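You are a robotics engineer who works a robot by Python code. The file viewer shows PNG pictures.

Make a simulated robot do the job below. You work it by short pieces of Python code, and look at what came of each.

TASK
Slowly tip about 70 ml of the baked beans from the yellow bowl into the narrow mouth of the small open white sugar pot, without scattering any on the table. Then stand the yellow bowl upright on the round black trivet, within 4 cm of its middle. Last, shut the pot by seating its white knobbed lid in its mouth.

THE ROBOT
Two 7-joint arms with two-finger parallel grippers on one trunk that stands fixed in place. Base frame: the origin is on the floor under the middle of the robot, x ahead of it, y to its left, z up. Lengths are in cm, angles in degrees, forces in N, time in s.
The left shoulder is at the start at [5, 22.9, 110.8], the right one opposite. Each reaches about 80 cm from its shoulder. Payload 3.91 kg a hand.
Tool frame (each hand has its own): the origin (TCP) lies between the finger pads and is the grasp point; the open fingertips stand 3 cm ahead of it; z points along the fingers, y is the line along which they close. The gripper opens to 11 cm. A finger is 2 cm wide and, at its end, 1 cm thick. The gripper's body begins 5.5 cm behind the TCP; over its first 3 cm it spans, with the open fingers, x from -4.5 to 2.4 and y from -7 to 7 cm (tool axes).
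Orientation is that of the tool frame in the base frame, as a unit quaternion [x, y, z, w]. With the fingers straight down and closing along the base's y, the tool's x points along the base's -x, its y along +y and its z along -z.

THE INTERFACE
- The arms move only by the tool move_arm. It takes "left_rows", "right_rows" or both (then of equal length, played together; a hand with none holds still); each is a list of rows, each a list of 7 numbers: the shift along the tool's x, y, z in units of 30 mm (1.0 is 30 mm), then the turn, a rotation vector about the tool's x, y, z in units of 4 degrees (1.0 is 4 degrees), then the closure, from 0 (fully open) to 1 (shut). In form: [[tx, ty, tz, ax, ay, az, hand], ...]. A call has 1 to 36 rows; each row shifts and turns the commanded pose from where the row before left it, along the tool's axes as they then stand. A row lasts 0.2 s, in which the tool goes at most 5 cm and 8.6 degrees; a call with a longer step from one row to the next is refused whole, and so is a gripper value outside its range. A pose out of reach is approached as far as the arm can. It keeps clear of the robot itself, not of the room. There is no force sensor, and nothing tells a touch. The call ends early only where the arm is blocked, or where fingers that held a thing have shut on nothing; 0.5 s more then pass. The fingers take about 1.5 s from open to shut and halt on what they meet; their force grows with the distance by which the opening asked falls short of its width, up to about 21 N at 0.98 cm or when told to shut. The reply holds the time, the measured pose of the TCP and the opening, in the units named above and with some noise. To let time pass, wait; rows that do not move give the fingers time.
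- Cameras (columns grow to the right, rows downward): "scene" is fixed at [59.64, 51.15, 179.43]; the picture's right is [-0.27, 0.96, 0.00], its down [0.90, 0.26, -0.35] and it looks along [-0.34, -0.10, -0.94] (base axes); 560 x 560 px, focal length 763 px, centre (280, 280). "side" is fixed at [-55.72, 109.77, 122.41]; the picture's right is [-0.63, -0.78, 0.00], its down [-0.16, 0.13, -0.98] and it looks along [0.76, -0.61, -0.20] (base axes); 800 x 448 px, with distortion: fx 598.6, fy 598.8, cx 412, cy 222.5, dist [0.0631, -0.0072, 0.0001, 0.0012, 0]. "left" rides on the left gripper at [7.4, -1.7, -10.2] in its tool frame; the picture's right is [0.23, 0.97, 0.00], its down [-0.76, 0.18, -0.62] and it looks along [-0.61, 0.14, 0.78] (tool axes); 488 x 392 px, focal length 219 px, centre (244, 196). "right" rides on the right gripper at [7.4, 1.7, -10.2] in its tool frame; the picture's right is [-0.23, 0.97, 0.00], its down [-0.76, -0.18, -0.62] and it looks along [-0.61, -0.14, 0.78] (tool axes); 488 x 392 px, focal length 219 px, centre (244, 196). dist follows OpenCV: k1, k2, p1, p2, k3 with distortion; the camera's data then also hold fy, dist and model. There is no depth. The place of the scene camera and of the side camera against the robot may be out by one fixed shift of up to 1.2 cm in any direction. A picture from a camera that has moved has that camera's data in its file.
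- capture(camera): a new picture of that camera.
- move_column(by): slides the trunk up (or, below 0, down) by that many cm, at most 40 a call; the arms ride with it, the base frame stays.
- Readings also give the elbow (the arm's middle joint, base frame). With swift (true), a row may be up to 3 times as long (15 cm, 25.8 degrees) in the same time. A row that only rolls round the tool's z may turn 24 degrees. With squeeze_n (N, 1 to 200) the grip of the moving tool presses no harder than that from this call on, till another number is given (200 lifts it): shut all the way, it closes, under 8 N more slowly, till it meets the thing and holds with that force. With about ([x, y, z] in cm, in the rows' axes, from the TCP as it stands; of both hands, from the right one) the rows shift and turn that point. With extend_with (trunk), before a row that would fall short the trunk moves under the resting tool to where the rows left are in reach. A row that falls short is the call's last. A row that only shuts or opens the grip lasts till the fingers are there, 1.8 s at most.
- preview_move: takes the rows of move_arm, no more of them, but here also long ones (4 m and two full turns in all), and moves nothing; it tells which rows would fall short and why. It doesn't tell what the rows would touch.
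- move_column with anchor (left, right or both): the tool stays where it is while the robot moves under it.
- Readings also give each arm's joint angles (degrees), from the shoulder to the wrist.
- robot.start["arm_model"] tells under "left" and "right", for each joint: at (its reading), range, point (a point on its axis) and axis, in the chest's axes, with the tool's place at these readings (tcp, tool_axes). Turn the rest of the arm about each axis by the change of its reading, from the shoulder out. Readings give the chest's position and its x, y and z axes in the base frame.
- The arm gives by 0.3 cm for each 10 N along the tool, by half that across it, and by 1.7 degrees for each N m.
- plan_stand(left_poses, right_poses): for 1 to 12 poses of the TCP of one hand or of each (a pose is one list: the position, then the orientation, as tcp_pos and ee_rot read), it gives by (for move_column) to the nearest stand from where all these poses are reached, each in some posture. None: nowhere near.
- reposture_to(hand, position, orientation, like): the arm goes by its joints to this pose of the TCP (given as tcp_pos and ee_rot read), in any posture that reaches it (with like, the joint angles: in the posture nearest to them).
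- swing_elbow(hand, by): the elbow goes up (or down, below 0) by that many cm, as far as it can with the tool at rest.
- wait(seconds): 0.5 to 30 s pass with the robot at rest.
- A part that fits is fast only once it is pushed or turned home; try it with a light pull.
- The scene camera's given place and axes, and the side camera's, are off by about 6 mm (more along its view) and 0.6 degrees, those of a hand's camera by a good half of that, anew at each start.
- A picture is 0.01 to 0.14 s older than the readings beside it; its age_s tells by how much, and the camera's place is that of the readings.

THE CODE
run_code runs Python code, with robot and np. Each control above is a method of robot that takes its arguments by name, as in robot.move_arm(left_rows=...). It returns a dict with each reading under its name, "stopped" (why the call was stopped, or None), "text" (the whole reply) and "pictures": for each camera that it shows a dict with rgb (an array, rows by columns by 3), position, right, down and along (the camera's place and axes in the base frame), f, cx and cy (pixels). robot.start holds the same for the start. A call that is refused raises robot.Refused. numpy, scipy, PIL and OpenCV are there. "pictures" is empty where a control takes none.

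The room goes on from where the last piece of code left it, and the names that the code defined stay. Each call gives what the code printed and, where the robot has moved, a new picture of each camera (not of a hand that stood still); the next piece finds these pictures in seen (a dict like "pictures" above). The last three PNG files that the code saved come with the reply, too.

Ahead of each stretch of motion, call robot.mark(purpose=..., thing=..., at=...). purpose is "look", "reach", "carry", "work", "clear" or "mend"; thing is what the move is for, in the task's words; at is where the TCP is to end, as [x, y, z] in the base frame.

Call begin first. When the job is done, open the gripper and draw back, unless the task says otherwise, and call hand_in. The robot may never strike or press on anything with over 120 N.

Request:
begin()

```text
The code runs in /workdir/runs/start0.
t: 0.0
left_tcp_pos: [26.59, 39.84, 119.96]
left_ee_rot: [0.0, 1.0, -0.001, 0.002]
left_opening: 11.0
left_joint angles: [23.0, 124.5, 8.5, 107.4, 133.1, -108.6, 20.2]
left_elbow: [-0.27, 48.21, 127.98]
right_tcp_pos: [44.3, 3.14, 118.76]
right_ee_rot: [0.0, 1.0, 0.0, 0.001]
right_opening: 11.0
right_joint angles: [115.4, 0.9, -74.4, 62.6, -73.0, 114.7, -110.9]
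right_elbow: [32.8, -21.45, 124.52]
trunk travel left (down, up): [-32.8, 17.5]
chest position: [-0.02, 0.08, 110.77]
chest axes: [[1.0, 0.0004, 0.0], [-0.0004, 1.0, 0.0], [0.0, 0.0, 1.0]]
at 0 s; pictures: scene, right, left, side
```

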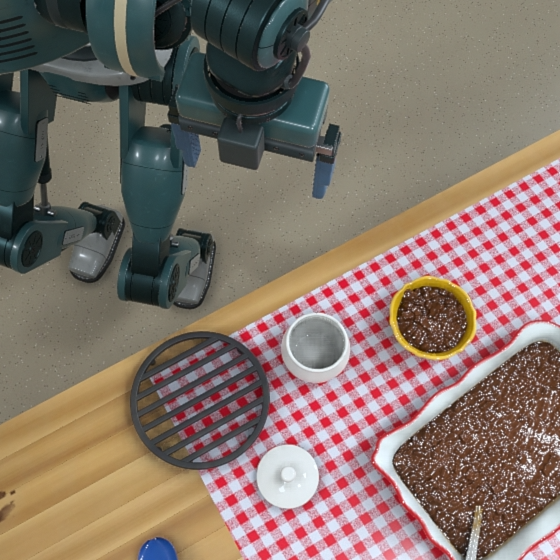

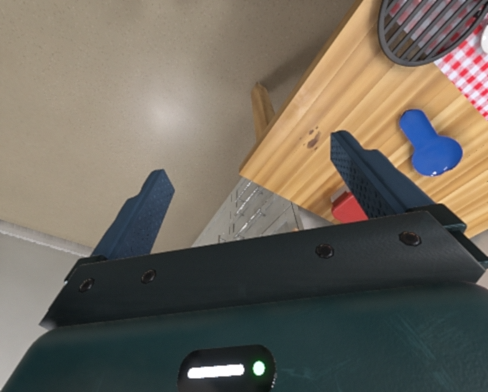

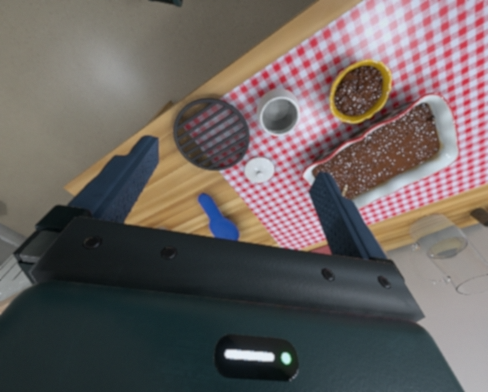

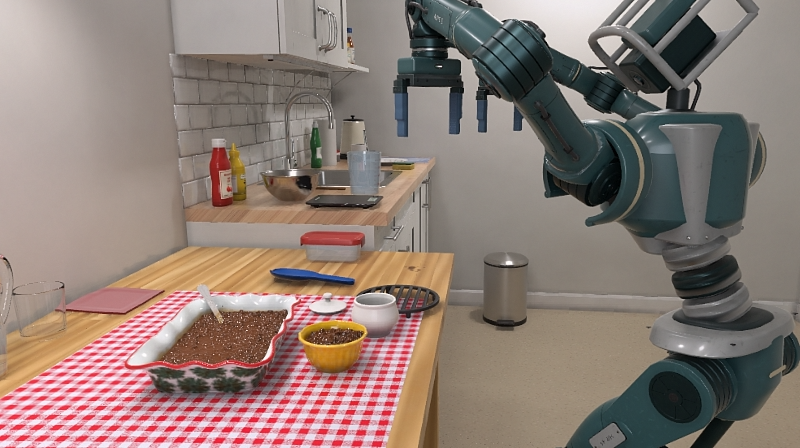

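```python
from PIL import Image
import cv2, json
S=robot.start
print(S.keys())
print(S['text'])
print(S['arm_model'])
P=S['pictures']
for k,v in P.items():
    print(k,{a:b for a,b in v.items() if a!='rgb'})
def crop(pic,box,sc,name):
    im=Image.fromarray(pic['rgb'] if isinstance(pic,dict) else pic).crop(box)
    im=im.resize((int(im.width*sc),int(im.height*sc)),Image.BICUBIC); im.save(name)
crop(P['scene'],(240,250,500,520),4,'a.png')
crop(P['side'],(270,260,450,390),6,'b.png')
crop(P['left'],(160,40,420,200),4,'c.png')
```

```text
dict_keys(['stopped', 'text', 't', 'left_tcp_pos', 'left_ee_rot', 'left_opening', 'left_joint angles', 'left_elbow', 'right_tcp_pos', 'right_ee_rot', 'right_opening', 'right_joint angles', 'right_elbow', 'trunk travel left (down, up)', 'chest position', 'chest axes', 'pictures', 'arm_model'])
t: 0.0
left_tcp_pos: [26.59, 39.84, 119.96]
left_ee_rot: [0.0, 1.0, -0.001, 0.002]
left_opening: 11.0
left_joint angles: [23.0, 124.5, 8.5, 107.4, 133.1, -108.6, 20.2]
left_elbow: [-0.27, 48.21, 127.98]
right_tcp_pos: [44.3, 3.14, 118.76]
right_ee_rot: [0.0, 1.0, 0.0, 0.001]
right_opening: 11.0
right_joint angles: [115.4, 0.9, -74.4, 62.6, -73.0, 114.7, -110.9]
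right_elbow: [32.8, -21.45, 124.52]
trunk travel left (down, up): [-32.8, 17.5]
chest position: [-0.02, 0.08, 110.77]
chest axes: [[1.0, 0.0004, 0.0], [-0.0004, 1.0, 0.0], [0.0, 0.0, 1.0]]
{'left': {'at': [23.01, 124.55, 8.53, 107.36, 133.12, -108.63, 20.23], 'range': [[-66.0, 170.0], [-23.0, 147.0], [-147.0, 147.0], [2.0, 144.0], [-164.0, 164.0], [-115.0, 115.0], [-172.0, 172.0]], 'point': [[5.0, 16.46, 0.0], [5.0, 22.9, 0.0], [2.94, 30.56, 4.85], [-0.15, 48.26, 17.18], [8.48, 46.66, 21.55], [26.63, 40.01, 28.09], [26.63, 40.0, 22.59]], 'axis': [[0.0, -1.0, 0.0], [0.9204, 0.0, 0.3909], [0.2217, -0.8236, -0.522], [0.4549, 0.5608, -0.6917], [-0.8894, 0.326, -0.3206], [-0.3444, -0.9388, 0.0006], [-0.0009, 0.0009, 1.0]], 'slides': [False, False, False, False, False, False, False], 'tcp': [26.64, 39.99, 9.09], 'tool_axes': [[-1.0, -0.0016, -0.0009], [-0.0016, 1.0, -0.0009], [0.0009, -0.0009, -1.0]]}, 'right': {'at': [115.45, 0.86, -74.36, 62.64, -73.03, 114.74, -110.91], 'range': [[-66.0, 170.0], [-23.0, 147.0], [-147.0, 147.0], [2.0, 144.0], [-164.0, 164.0], [-115.0, 115.0], [-172.0, 172.0]], 'point': [[5.0, -16.46, 0.0], [5.0, -22.9, 0.0], [13.4, -23.04, 4.0], [32.78, -21.44, 13.82], [37.59, -14.21, 18.38], [44.19, 3.09, 26.93], [44.2, 3.09, 21.43]], 'axis': [[0.0, -1.0, 0.0], [0.4297, 0.0, -0.903], [0.9029, -0.0151, 0.4296], [-0.4174, -0.2696, 0.8678], [0.3237, 0.8482, 0.4192], [-0.934, 0.3574, -0.0019], [0.0021, 0.0001, -1.0]], 'slides': [False, False, False, False, False, False, False], 'tcp': [44.23, 3.1, 7.93], 'tool_axes': [[-1.0, 0.0005, -0.0021], [0.0005, 1.0, 0.0001], [0.0021, 0.0001, -1.0]]}}
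scene {'position': array([ 59.64,  51.15, 179.43]), 'right': array([-0.2725,  0.9622,  0.    ]), 'down': array([ 0.9018,  0.2554, -0.3487]), 'along': array([-0.3355, -0.095 , -0.9373]), 'f': 762.6, 'cx': 280.0, 'cy': 280.0, 'age_s': 0.09}
right {'position': array([ 36.9 ,   4.71, 128.77]), 'right': array([2.262e-01, 9.741e-01, 6.000e-04]), 'down': array([ 0.7606, -0.177 ,  0.6246]), 'along': array([ 0.6085, -0.1408, -0.7809]), 'f': 218.7, 'cx': 244.0, 'cy': 196.0, 'age_s': 0.081}
left {'position': array([ 19.13,  38.24, 129.97]), 'right': array([-0.2291,  0.9734, -0.0015]), 'down': array([0.7607, 0.1801, 0.6236]), 'along': array([ 0.6072,  0.1418, -0.7818]), 'f': 218.7, 'cx': 244.0, 'cy': 196.0, 'age_s': 0.103}
side {'position': array([-55.72, 109.77, 122.41]), 'right': array([-0.6259, -0.7799,  0.    ]), 'down': array([-0.159 ,  0.1276, -0.979 ]), 'along': array([ 0.7635, -0.6128, -0.2038]), 'f': 598.6, 'cx': 412.0, 'cy': 222.5, 'fy': 598.8, 'dist': array([ 0.0631, -0.0072,  0.0001,  0.0012,  0.    ]), 'model': 'radial', 'age_s': 0.086}
at 0 s; pictures: a.png, b.png, c.png
```

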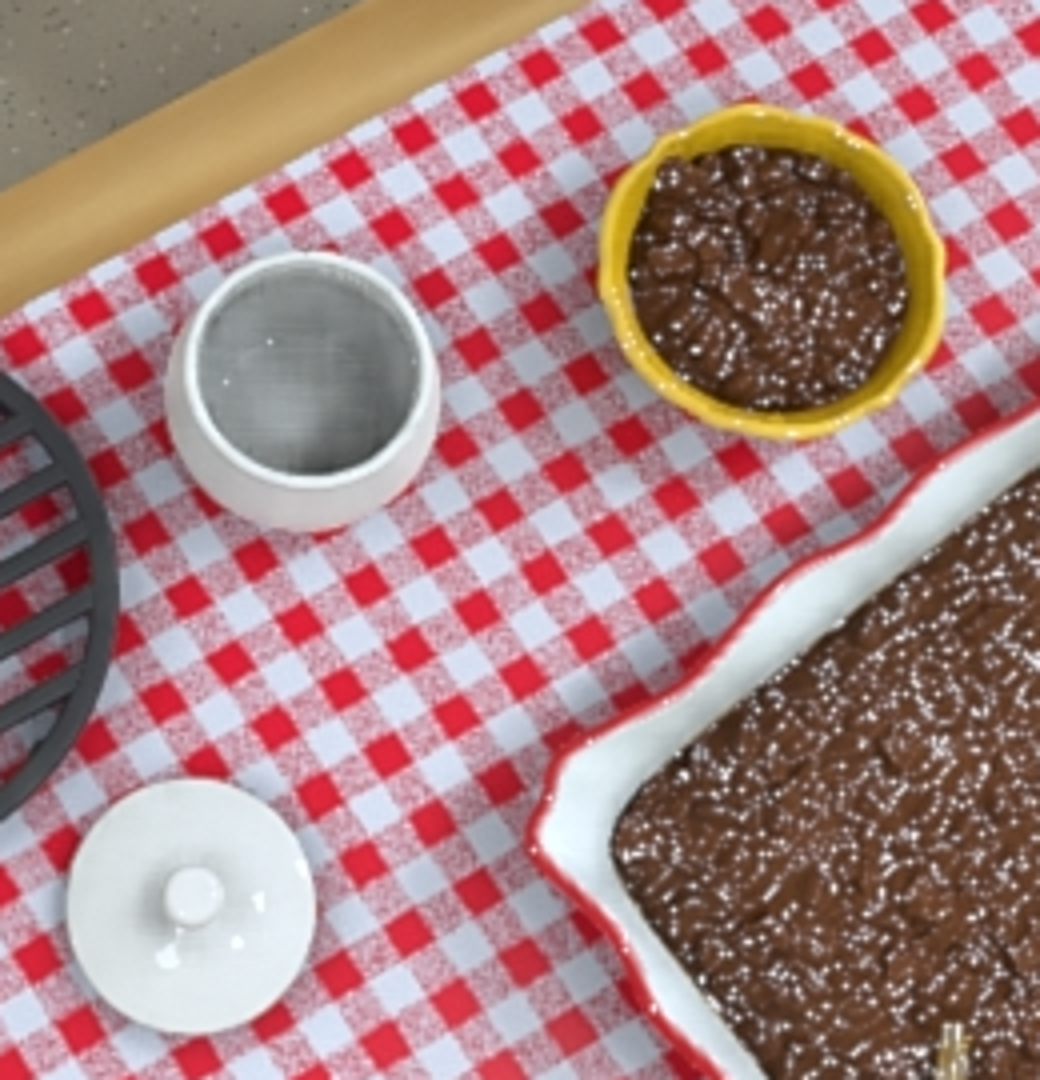

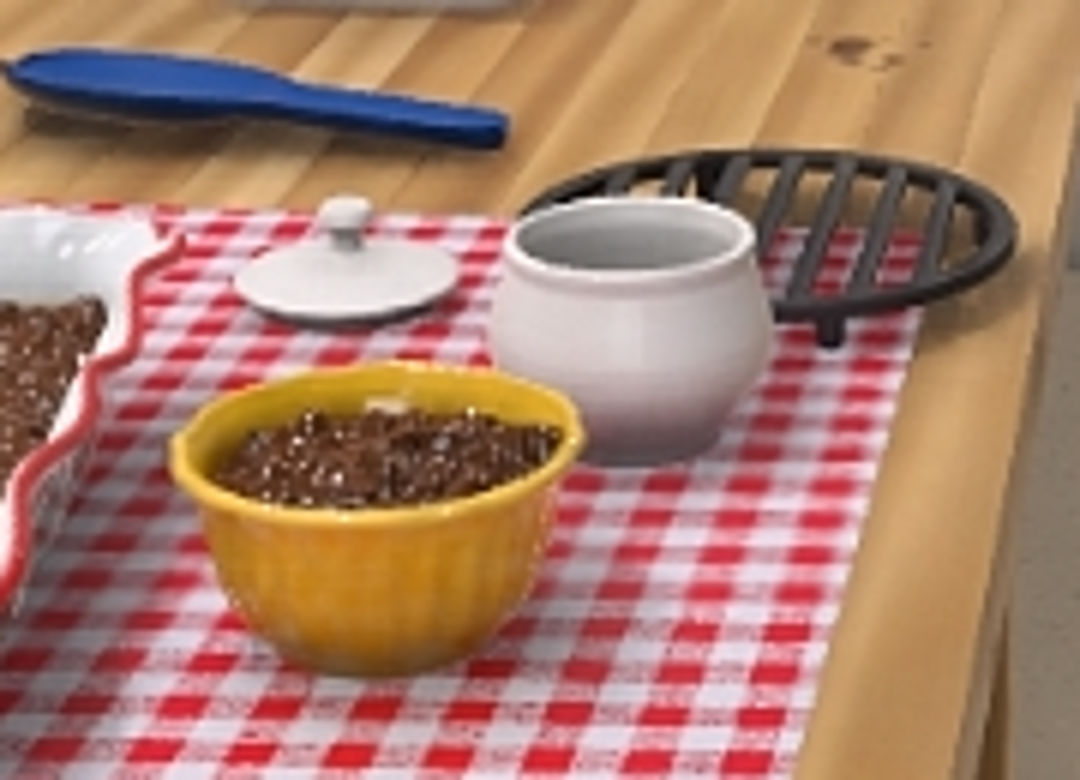

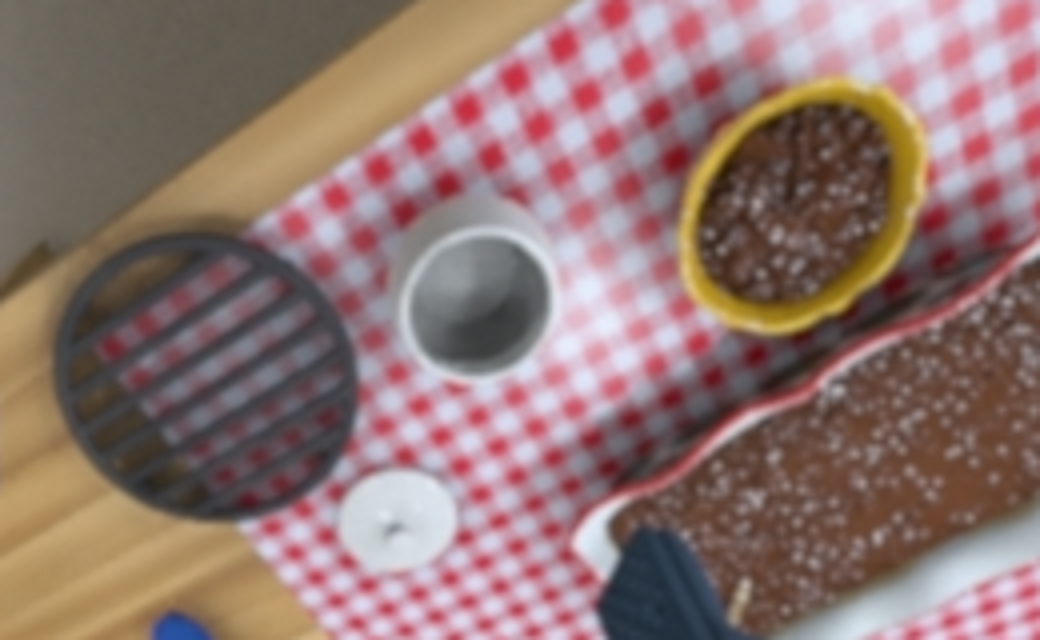

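```python
from scipy.spatial.transform import Rotation as R
from scipy.optimize import least_squares
def ray(p,u,v):
    if 'dist' in p:
        K=np.array([[p['f'],0,p['cx']],[0,p['fy'],p['cy']],[0,0,1]])
        x,y=cv2.undistortPoints(np.array([[[u,v]]],float),K,np.array(p['dist']))[0,0]
    else:
        x,y=(u-p['cx'])/p['f'],(v-p['cy'])/p['f']
    d=x*np.array(p['right'])+y*np.array(p['down'])+np.array(p['along'])
    return np.array(p['position'],float),d/np.linalg.norm(d)
def proj(p,X):
    X=np.atleast_2d(X)-np.array(p['position'])
    c=np.stack([X@p['right'],X@p['down'],X@p['along']],1)
    if 'dist' in p:
        K=np.array([[p['f'],0,p['cx']],[0,p['fy'],p['cy']],[0,0,1]])
        return cv2.projectPoints(c,np.zeros(3),np.zeros(3),K,np.array(p['dist']))[0][:,0]
    return np.stack([p['cx']+p['f']*c[:,0]/c[:,2],p['cy']+p['f']*c[:,1]/c[:,2]],1)
def tri(obs):
    A=np.zeros((3,3));b=np.zeros(3);rs=[ray(*o) for o in obs]
    for o,d in rs:
        M=np.eye(3)-np.outer(d,d);A+=M;b+=M@o
    X=np.linalg.solve(A,b)
    return X,[round(float(np.linalg.norm(np.cross(X-o,d))),2) for o,d in rs]
def onz(p,u,v,z):
    o,d=ray(p,u,v);return o+d*(z-o[2])/d[2]
sc,sd,lf=P['scene'],P['side'],P['left']
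A=lambda x,y:(sc,240+x/4,250+y/4)
B=lambda x,y:(sd,270+x/6,260+y/6)
C=lambda x,y:(lf,160+x/4,40+y/4)
np.set_printoptions(precision=2,suppress=True)
for n,o in dict(pot=[A(309,370),B(631,238),C(479,304)],bowl=[A(772,270),B(378,443),C(805,205)],knob=[A(193,893),B(347,203),C(399,538)],lid=[A(191,906),B(347,277),C(398,520)]).items():
    print(n,tri(o),tri(o[:2]),tri([o[0],o[2]]),tri(o[1:]))
crop(P['scene'],(110,300,330,520),5,'a.png')
crop(P['side'],(100,230,470,448),3,'b.png')
crop(P['right'],(340,0,488,190),5,'c.png')
```

```text
pot (array([32.34, 48.42, 85.17]), [0.47, 0.4, 0.37]) (array([32.61, 48.21, 85.15]), [0.35, 0.35]) (array([32.43, 48.68, 84.18]), [0.23, 0.23]) (array([31.85, 48.47, 85.54]), [0.14, 0.14])
bowl (array([24.61, 62.21, 84.45]), [0.58, 0.29, 0.53]) (array([25.05, 61.94, 84.33]), [0.26, 0.26]) (array([24.56, 62.61, 83.57]), [0.47, 0.47]) (array([24.09, 62.29, 84.8 ]), [0.08, 0.08])
knob (array([48.74, 49.06, 82.13]), [0.51, 0.5, 0.37]) (array([49.  , 48.88, 82.18]), [0.44, 0.44]) (array([49.06, 49.37, 81.12]), [0.13, 0.13]) (array([48.01, 49.06, 82.59]), [0.12, 0.12])
lid (array([48.89, 49.11, 79.47]), [0.46, 0.53, 0.38]) (array([49.12, 48.88, 79.44]), [0.43, 0.43]) (array([49.19, 49.42, 78.66]), [0.18, 0.18]) (array([48.2 , 49.14, 79.92]), [0.22, 0.22])
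at 0 s; pictures: a.png, b.png, c.png
```

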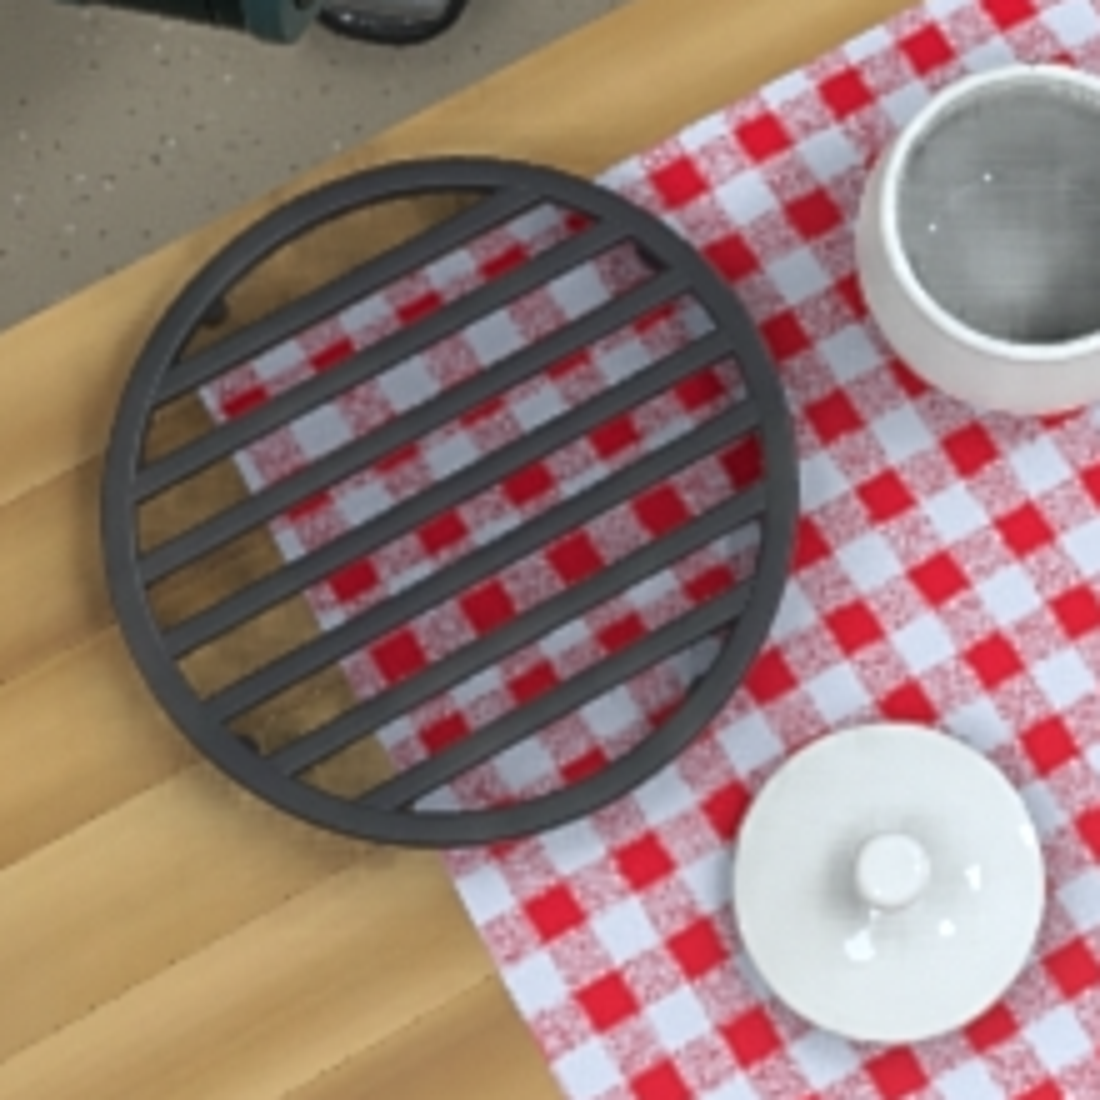

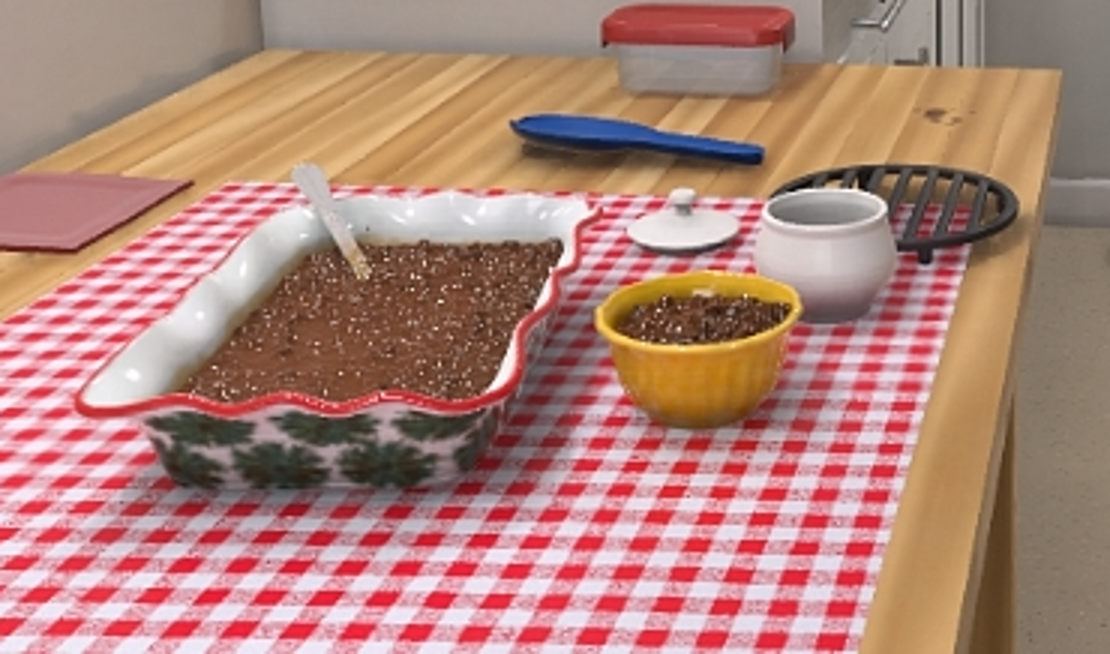

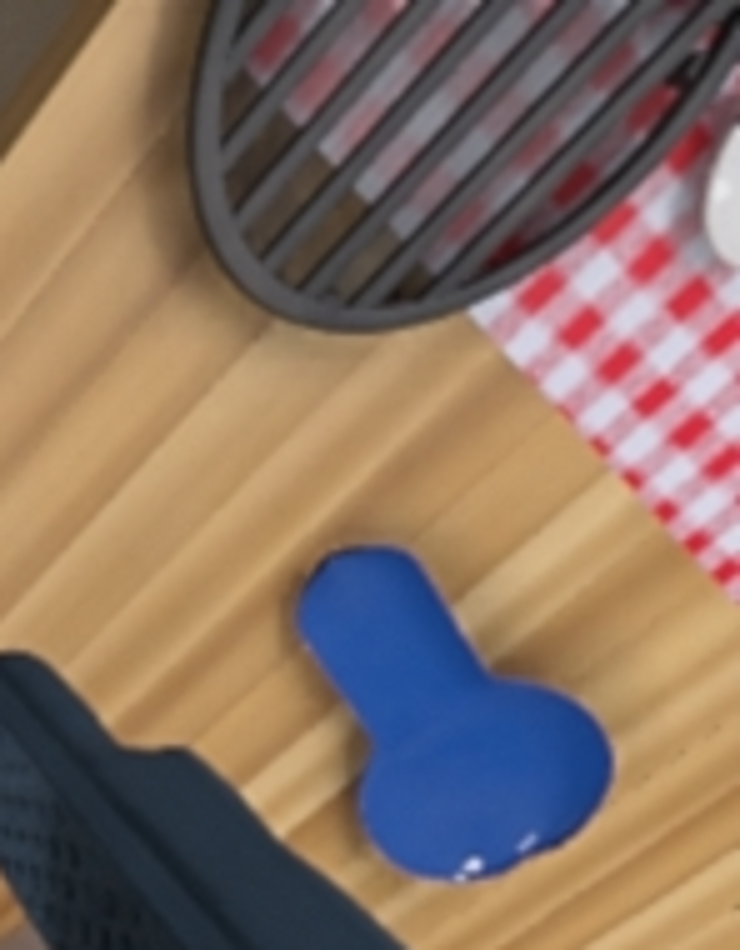

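```python
def cap(cam,n=1):
    ims=[]
    for i in range(n):
        r=robot.capture(camera=cam); p=r['pictures'][cam]; ims.append(p['rgb'].astype(float))
    p=dict(p); p['rgb']=np.clip(np.mean(ims,0)+.5,0,255).astype(np.uint8); p['r']={k:v for k,v in r.items() if k!='pictures'}
    return p
P0={c:cap(c,6) for c in ['scene','side','left','right']}
print(P0['left']['r']['text'])
def ortho(p,z,x0,x1,y0,y1,s=12):
    xs=np.arange(x0,x1,1/s);ys=np.arange(y0,y1,1/s)
    Y,X=np.meshgrid(ys,xs)
    uv=proj(p,np.stack([X.ravel(),Y.ravel(),np.full(X.size,z)],1)).reshape(*X.shape,2).astype(np.float32)-0.5
    return cv2.remap(p['rgb'],uv[...,0],uv[...,1],cv2.INTER_CUBIC)
for c,n in zip(['scene','side','left'],'abc'):
    Image.fromarray(ortho(P0[c],78,0,70,15,90)).save(n+'.png')
```

```text
taken
at 0 s; pictures: a.png, b.png, c.png
```

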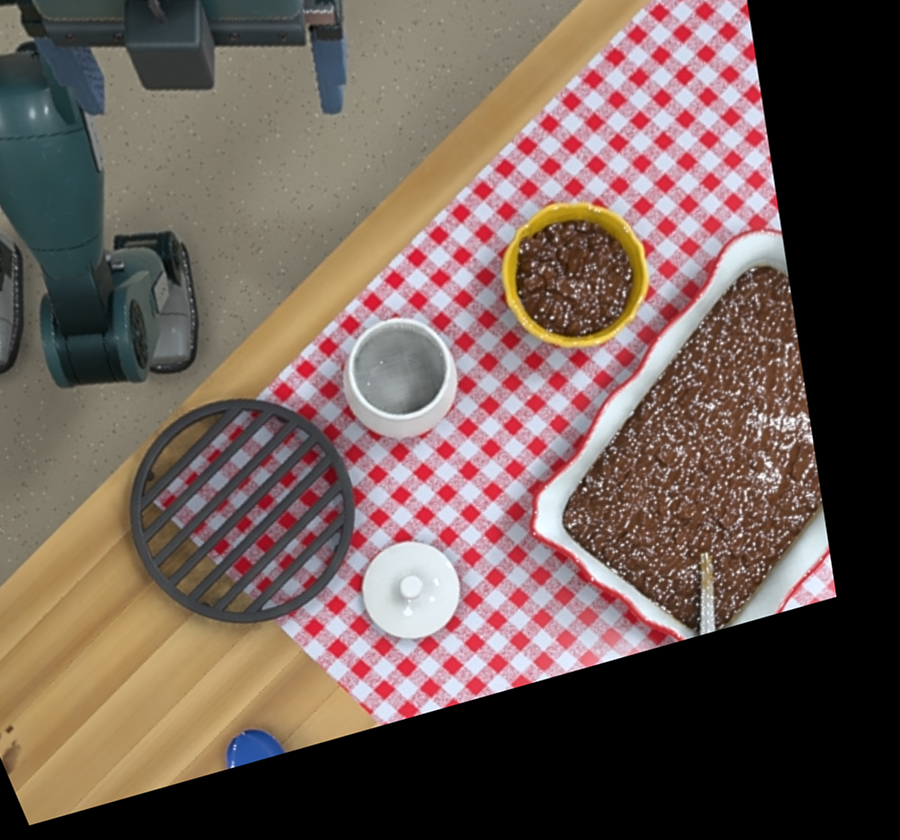

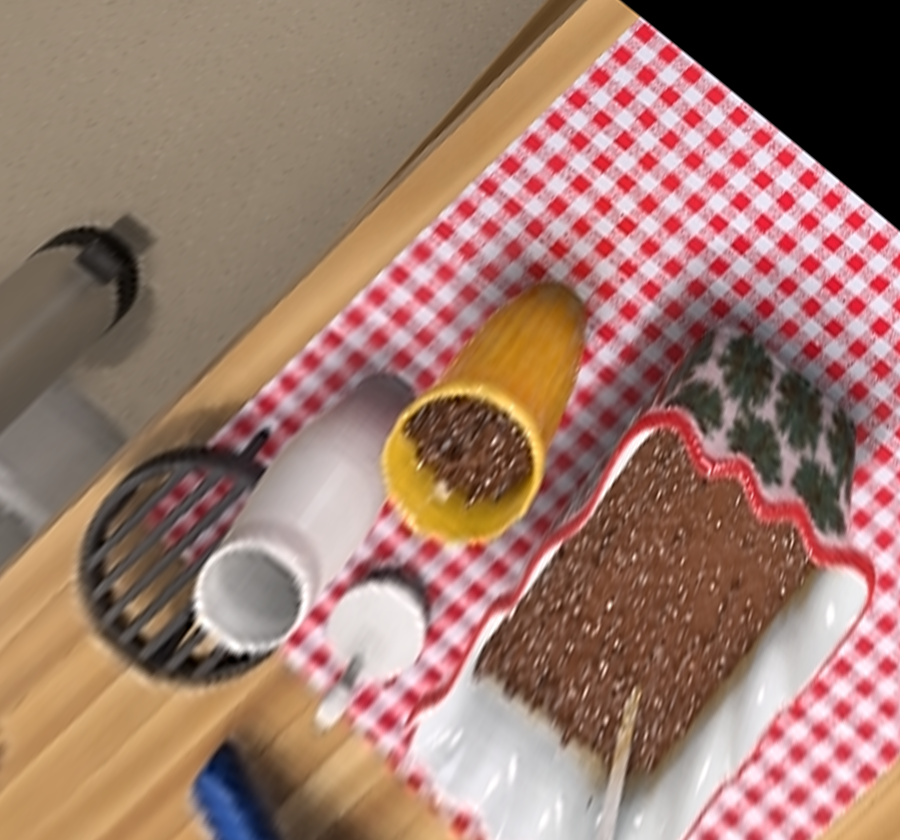

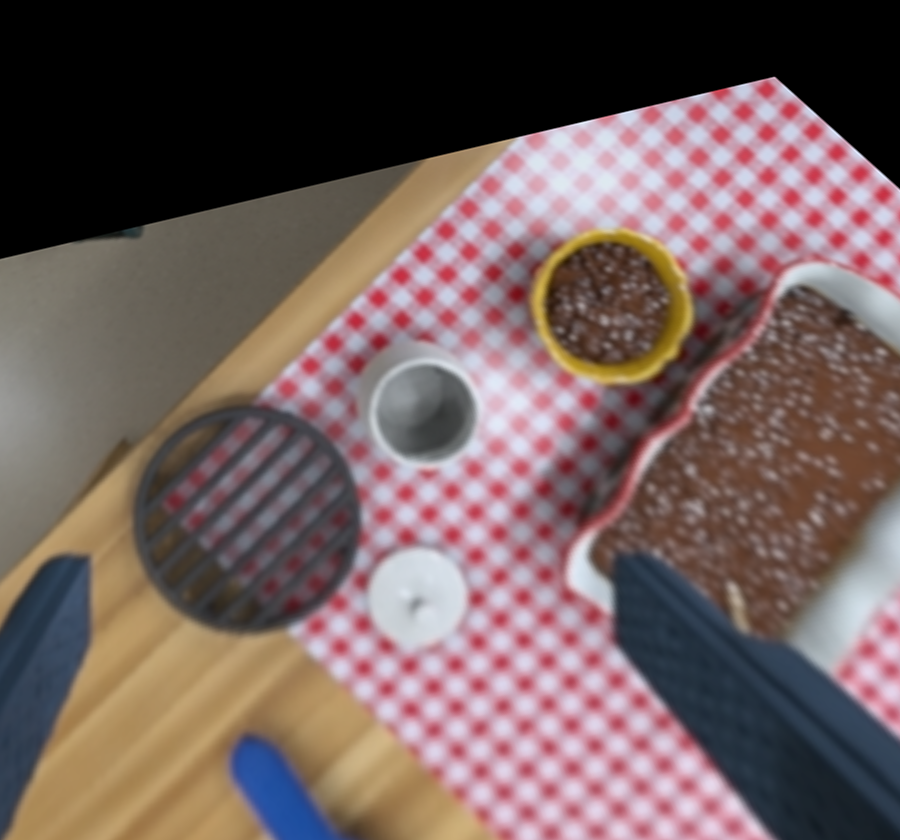

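```python
from scipy import ndimage as ndi
def reds(p,z=78,x0=-10,x1=75,y0=15,y1=100,s=12):
    o=ortho(p,z,x0,x1,y0,y1,s).astype(float)
    r=(o[...,0]-o[...,1])/(o[...,0]+20)
    g=ndi.gaussian_filter(r,4)-ndi.gaussian_filter(r,12)
    mx=(g==ndi.maximum_filter(g,17))&(g>0.08)
    out=[]
    ob=ndi.gaussian_filter(o,(2,2,0))
    # cloth-like mask: blue>=green-ish and bright
    cl=(ob[...,2]>ob[...,1]-3)&(ob[...,0]>100)
    for i,j in zip(*np.nonzero(mx)):
        if i<20 or j<20 or i>g.shape[0]-21 or j>g.shape[1]-21: continue
        if not cl[i-14:i+15,j-14:j+15].all(): continue
        if r[i,j]<0.3: continue
        di=(g[i-1,j]-g[i+1,j])/(2*(g[i-1,j]-2*g[i,j]+g[i+1,j]));dj=(g[i,j-1]-g[i,j+1])/(2*(g[i,j-1]-2*g[i,j]+g[i,j+1]))
        out.append([x0+(i+di)/s,y0+(j+dj)/s,z])
    out=np.array(out);return out,proj(p,out)
RD={c:reds(P0[c]) for c in P0}
for c in RD: print(c,len(RD[c][0]))
X=RD['scene'][0][:,:2]
d=(X[:,None]-X[None]).reshape(-1,2);n=np.linalg.norm(d,axis=1);d=d[(n>2)&(n<3)]
a=d[(d[:,0]>0)&(d[:,1]>0)].mean(0);b=d[(d[:,0]<0)&(d[:,1]>0)].mean(0);print(a,b,np.linalg.norm(a),np.linalg.norm(b))
im=Image.fromarray(ortho(P0['scene'],78,-10,75,15,100))
from PIL import ImageDraw
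dr=ImageDraw.Draw(im)
for c,col in zip(RD,['black','lime','blue','cyan']):
    for x,y,z in RD[c][0]:
        u,v=(y-15)*12,(x+10)*12;dr.ellipse([u-2,v-2,u+2,v+2],fill=col)
im.save('a.png')
crop(P0['scene'],(160,60,360,210),6,'b.png')
crop(P0['side'],(380,45,540,145),7,'c.png')
```

```text
scene 123
side 181
left 170
right 6
[1.71 1.95] [-1.85  1.83] 2.5947356253551312 2.6063407993379166
at 0 s; pictures: a.png, b.png, c.png
```

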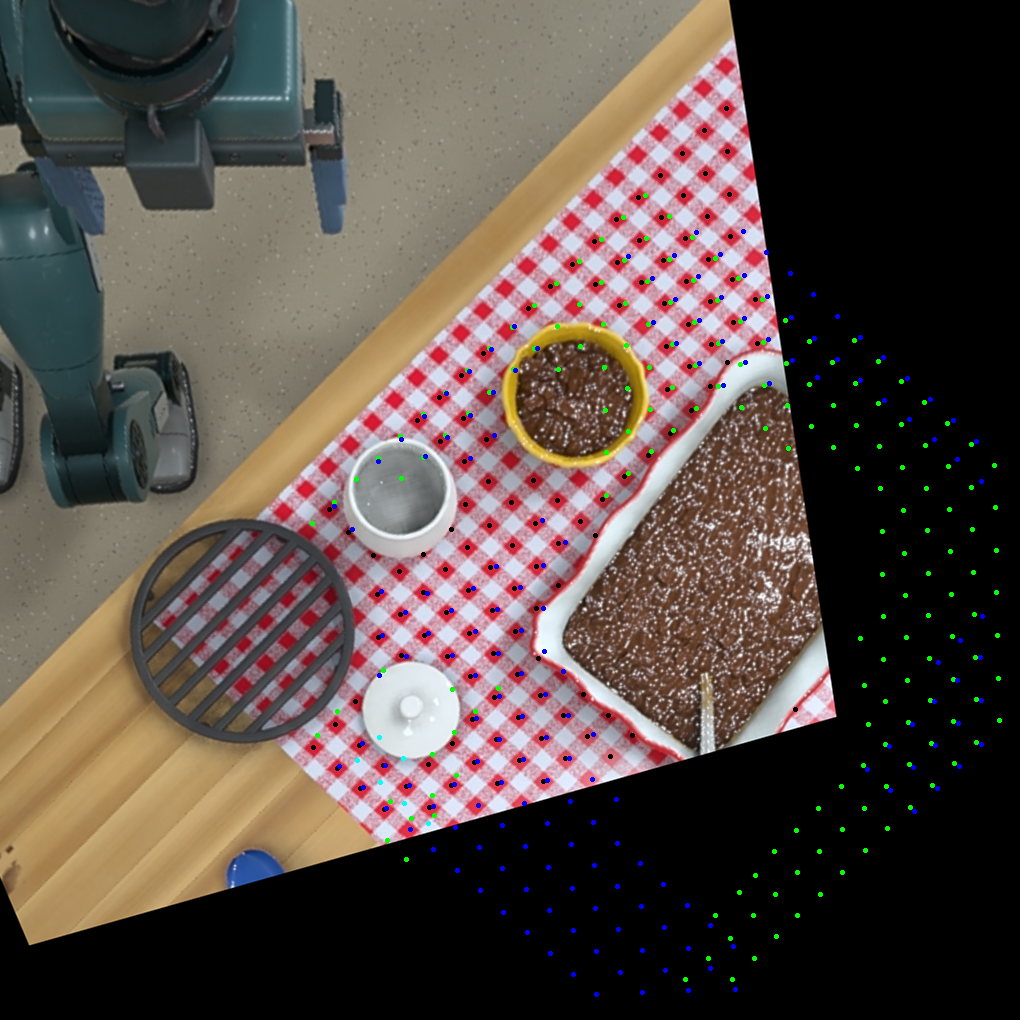

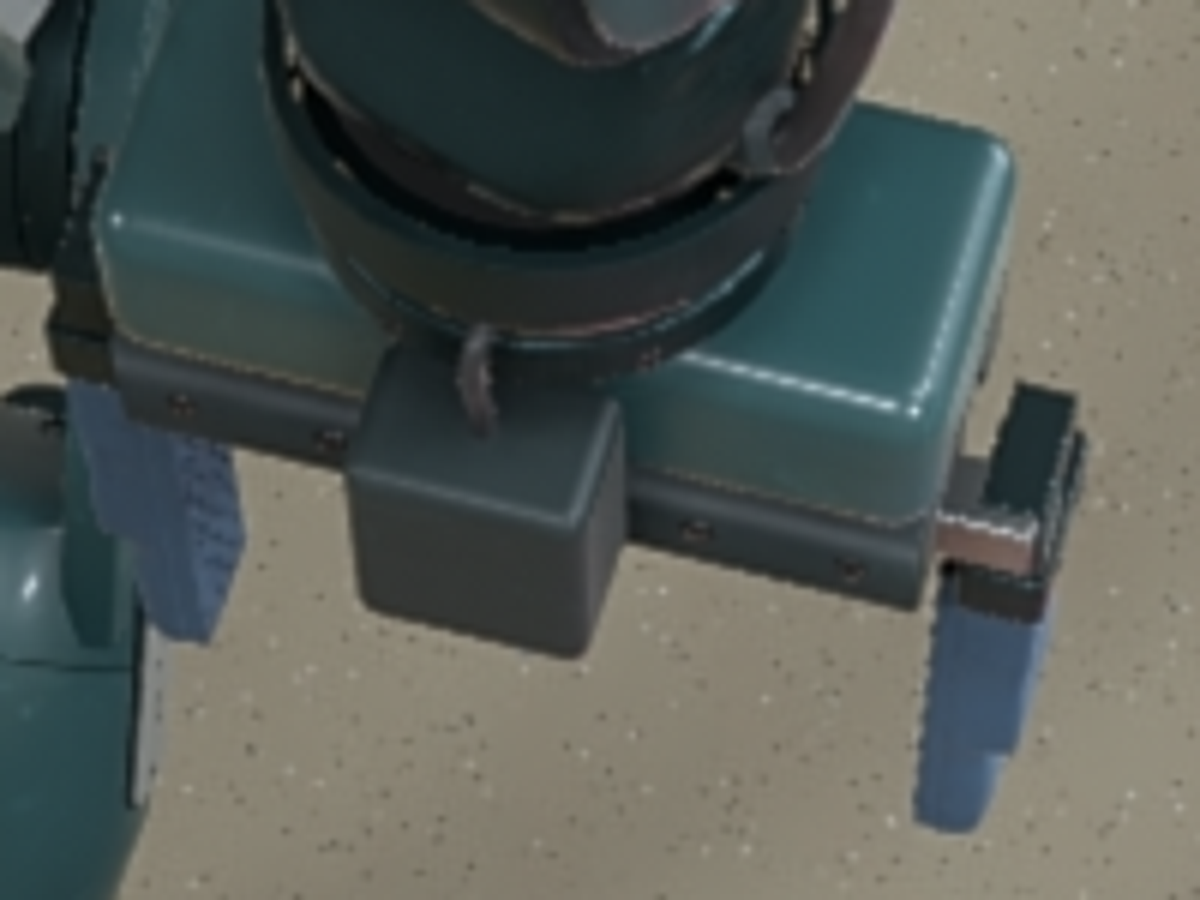

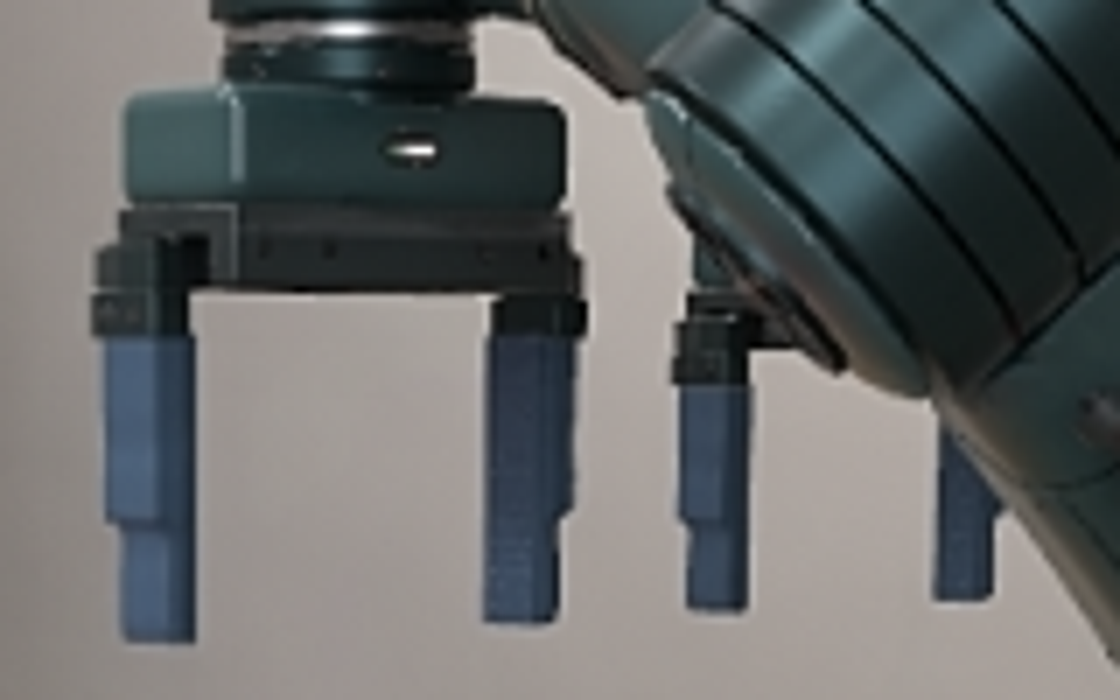

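```python
def T_of(r,h): return np.array(r[h+'_tcp_pos'],float),R.from_quat(r[h+'_ee_rot']).as_matrix()
def corr(p,c,dp):
    """apply correction (6) to picture p of camera c; shift in camera axes, rot in camera axes (deg)"""
    M=np.stack([p['right'],p['down'],p['along']],1).astype(float)
    U,_,Vt=np.linalg.svd(M);M=U@Vt
    q=dict(p);q['position']=np.array(p['position'])+M@dp[:3]
    M2=M@R.from_rotvec(np.radians(dp[3:6])).as_matrix()
    q['right'],q['down'],q['along']=M2.T
    return q
lat0=RD['scene'][0][np.argmin(np.linalg.norm(RD['scene'][0][:,:2]-[36,54],axis=1)),:2]
Lm=np.stack([a,b],1)
def index(X,o,Lm):
    ij=np.linalg.solve(Lm,(X[:,:2]-o).T).T;return np.round(ij),np.abs(ij-np.round(ij)).max(1)
OBS=[]
for c in RD:
    X,uv=RD[c]
    o,L=lat0.copy(),Lm.copy()
    if c!='right':
        for rad in [20,25,30,40,50,70]:
            ij,e=index(X,o,L);m=(np.linalg.norm(X[:,:2]-lat0,axis=1)<rad)&(e<0.35)
            W=np.linalg.lstsq(np.c_[ij[m],np.ones(m.sum())],X[m,:2],rcond=None)[0];L=W[:2].T;o=W[2]
    ij,e=index(X,o,L);m=e<(0.12 if c!='right' else 0.5)
    print(c,o-lat0,L.T.ravel(),m.sum(),len(m))
    if c!='right': OBS.append((c,P0[c],ij[m],uv[m]))
pl,Rl=T_of(S,'left');pr,Rr=T_of(S,'right')
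TIES=[('side',pl+Rl@[0,6,3],(380+159/7,45+643/7)),('side',pl+Rl@[0,-6,3],(380+521/7,45+623/7)),('side',pr+Rr@[0,6,3],(380+717/7,45+611/7)),('side',pr+Rr@[0,-6,3],(380+963/7,45+601/7)),
('scene',pl+Rl@[-1,6,3],(160+945/6,60+830/6)),('scene',pl+Rl@[-1,-6,3],(160+185/6,60+640/6))]
for c,X,uv in TIES: print(c,proj(P0[c],X),np.array(uv))
cams=['scene','side','left']
def BA():
    nl=sum(1 for o in OBS if o[0]=='left')
    def res(x,show=False):
        D={c:x[6*i:6*i+6] for i,c in enumerate(cams)};o=x[18:20];L=x[20:24].reshape(2,2);z=x[24];r=[];k=0
        for c,p,ij,uv in OBS:
            dp=D[c]
            if c=='left':
                e=x[25+6*k:31+6*k];k+=1;dp=dp+e;r.append(e/[.05,.05,.05,.1,.1,.1])
            X=np.c_[ij@L.T+o,np.full(len(ij),z)];e=(proj(corr(p,c,dp),X)-uv).ravel();r.append(e/0.5)
            if show: print(c,len(ij),e.std())
        for c,X,uv in TIES:
            e=(proj(corr(P0[c],c,D[c]),X)[0]-uv);r.append(e/0.7)
            if show: print(c,e)
        for c in cams: r.append(D[c]/([.8,.8,1,.5,.5,.5] if c!='left' else [.25,.25,.3,.3,.3,.3]))
        return np.concatenate(r)
    x0=np.r_[np.zeros(18),lat0,Lm.ravel(),78,np.zeros(6*nl)]
    s=least_squares(res,x0,loss='soft_l1');res(s.x,True)
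    x=s.x;print('sd',np.sqrt(np.diag(np.linalg.inv(s.jac.T@s.jac)))[[18,19,24]])
    return {c:x[6*i:6*i+6] for i,c in enumerate(cams)},x[18:20],x[20:24].reshape(2,2),x[24]
D,LO,LL,ZT=BA();print(D,LO,LL,ZT,np.linalg.norm(LL,axis=0))
```

```text
scene [ 0.04 -0.  ] [ 1.71  1.96 -1.86  1.84] 115 123
side [-0.57  0.39] [ 1.73  1.94 -1.81  1.85] 174 181
left [-0.19  0.5 ] [ 1.74  1.95 -1.87  1.88] 162 170
right [0. 0.] [ 1.71  1.95 -1.85  1.83] 6 6
side [[402.36 130.06]] [402.71 136.86]
side [[453.8  127.72]] [454.43 134.  ]
side [[480.38 126.73]] [482.43 132.29]
side [[515.37 125.15]] [517.57 130.86]
scene [[319.49 187.55]] [317.5  198.33]
scene [[194.73 155.97]] [190.83 166.67]
scene 115 0.3274345112044825
side 174 0.16164057902473078
left 162 0.1885941954570353
side [-0.59 -0.03]
side [0.04 0.18]
side [-0.42  0.27]
side [-0.09 -0.06]
scene [-0.57 -0.22]
scene [ 0.21 -0.41]
sd [0.11 0.16 0.27]
{'scene': array([-0.68, -1.15,  0.45, -0.1 ,  0.76,  0.16]), 'side': array([ 0.69, -0.74,  1.4 ,  0.34, -0.38,  0.02]), 'left': array([ 0.12, -0.12, -0.39, -0.37,  0.11,  0.03])} [34.93 54.21] [[ 1.7  -1.82]
 [ 1.91  1.83]] 79.82085696218338 [2.56 2.58]
at 0 s; pictures: none, as the robot has not moved
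```

```python
def overlay(p,box,scl,name,curves=(),pts=()):
    im=Image.fromarray(p['rgb']).crop(box);im=im.resize((int(im.width*scl),int(im.height*scl)),Image.BICUBIC);dr=ImageDraw.Draw(im)
    for cv,col in curves:
        uv=(proj(p,cv)-box[:2])*scl;dr.line([tuple(x) for x in uv],fill=col,width=1)
    for X,col in pts:
        for u,v in (proj(p,X)-box[:2])*scl: dr.ellipse([u-2,v-2,u+2,v+2],fill=col)
    if name: im.save(name)
    return im
def fingers(pos,Rm,op=11):
    cs=[]
    for s in (1,-1):
        y0,y1=s*op/2,s*(op/2+1)
        cs.append((pos+np.array([[1,y0,0],[1,y0,3],[-1,y0,3],[-1,y0,0],[-1,y0,3],[-1,y1,3],[1,y1,3],[1,y1,0],[1,y1,3],[1,y0,3]])@Rm.T,'red'))
    return cs
Q0={c:corr(P0[c],c,D[c]) for c in cams}
overlay(P0['left'],(80,110,400,260),4,'a.png',fingers(pl,Rl))
overlay(Q0['left'],(80,110,400,260),4,'b.png',fingers(pl,Rl))
overlay(P0['right'],(80,110,400,260),4,'c.png',fingers(pr,Rr))
print(P0['left']['r'],P0['left']['position'])
```

```text
{'stopped': None, 'text': 'taken', 'taken': ''} [ 19.13  38.24 129.97]
at 0 s; pictures: a.png, b.png, c.png
```

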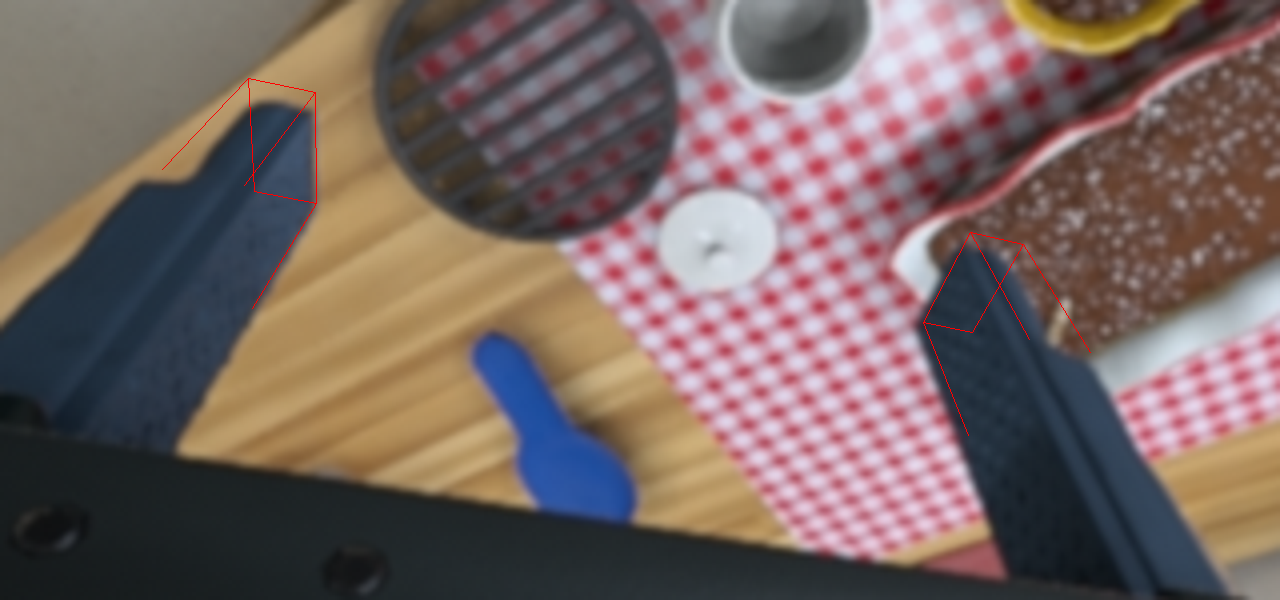

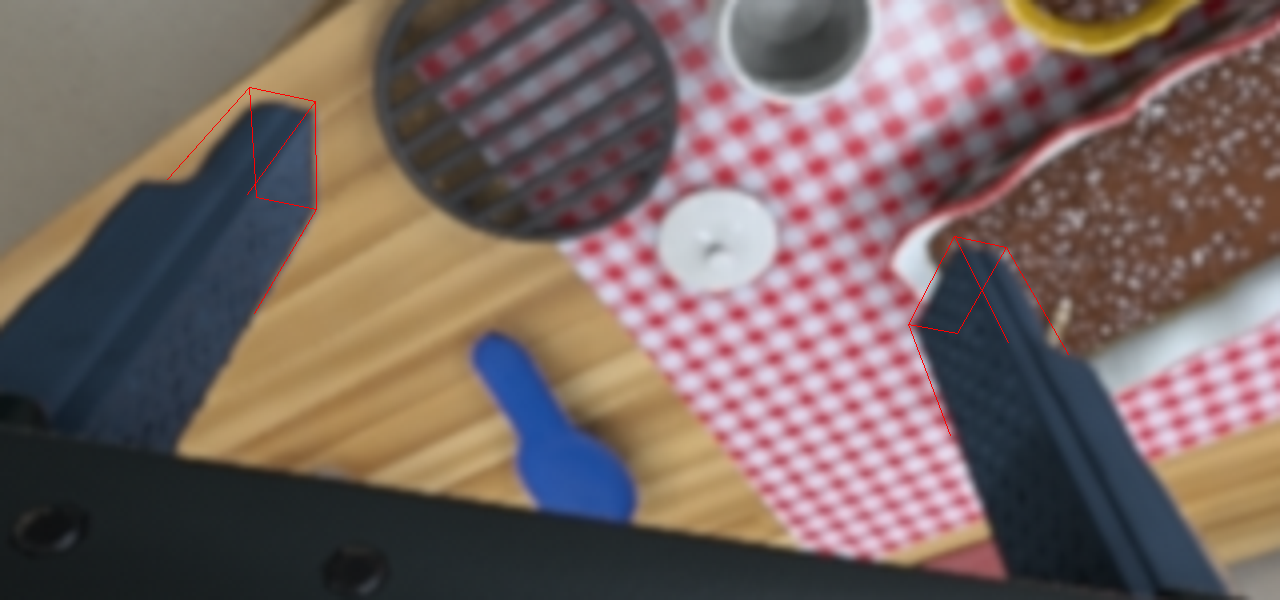

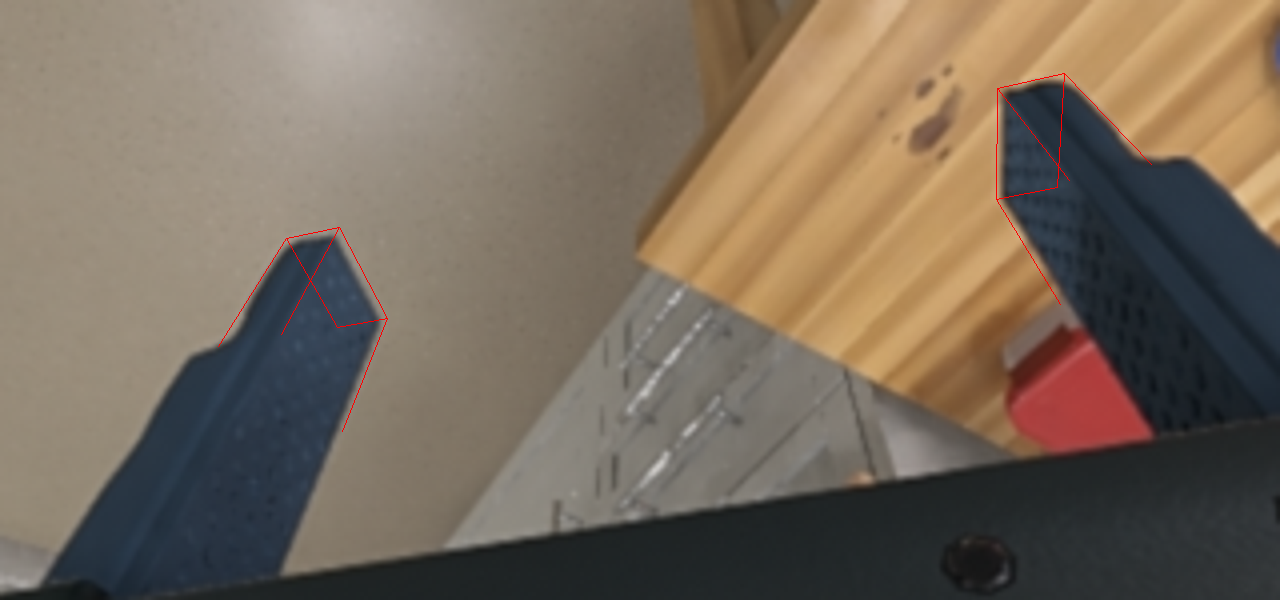

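```python
sc,sd,lf=Q0['scene'],Q0['side'],Q0['left']
for n,o in dict(pot=[A(309,370),B(631,238),C(479,304)],bowl=[A(772,270),B(378,443),C(805,205)],knob=[A(193,893),B(347,203),C(399,538)],lid=[A(191,906),B(347,277),C(398,520)],triv=[(sc,110+450/5,300+500/5),B(765,228),C(207,377)]).items():
    print(n,tri(o))
def circ(c,r,z=None,n=72):
    t=np.linspace(0,2*np.pi,n+1);return np.c_[c[0]+r*np.cos(t),c[1]+r*np.sin(t),np.full(n+1,c[2] if z is None else z)]
crop(sd,(292,312,374,380),14,'a.png')
crop(sd,(300,280,445,345),9,'b.png')
crop(sc,(380,266,486,372),10,'c.png')
```

```text
pot (array([31.81, 48.56, 86.96]), [0.44, 0.3, 0.28])
bowl (array([24.27, 62.07, 86.11]), [0.5, 0.29, 0.36])
knob (array([47.88, 49.2 , 84.01]), [0.48, 0.37, 0.4])
lid (array([48.03, 49.26, 81.42]), [0.43, 0.36, 0.3])
triv (array([41.54, 35.86, 81.75]), [0.66, 0.48, 0.8])
at 0 s; pictures: a.png, b.png, c.png
```

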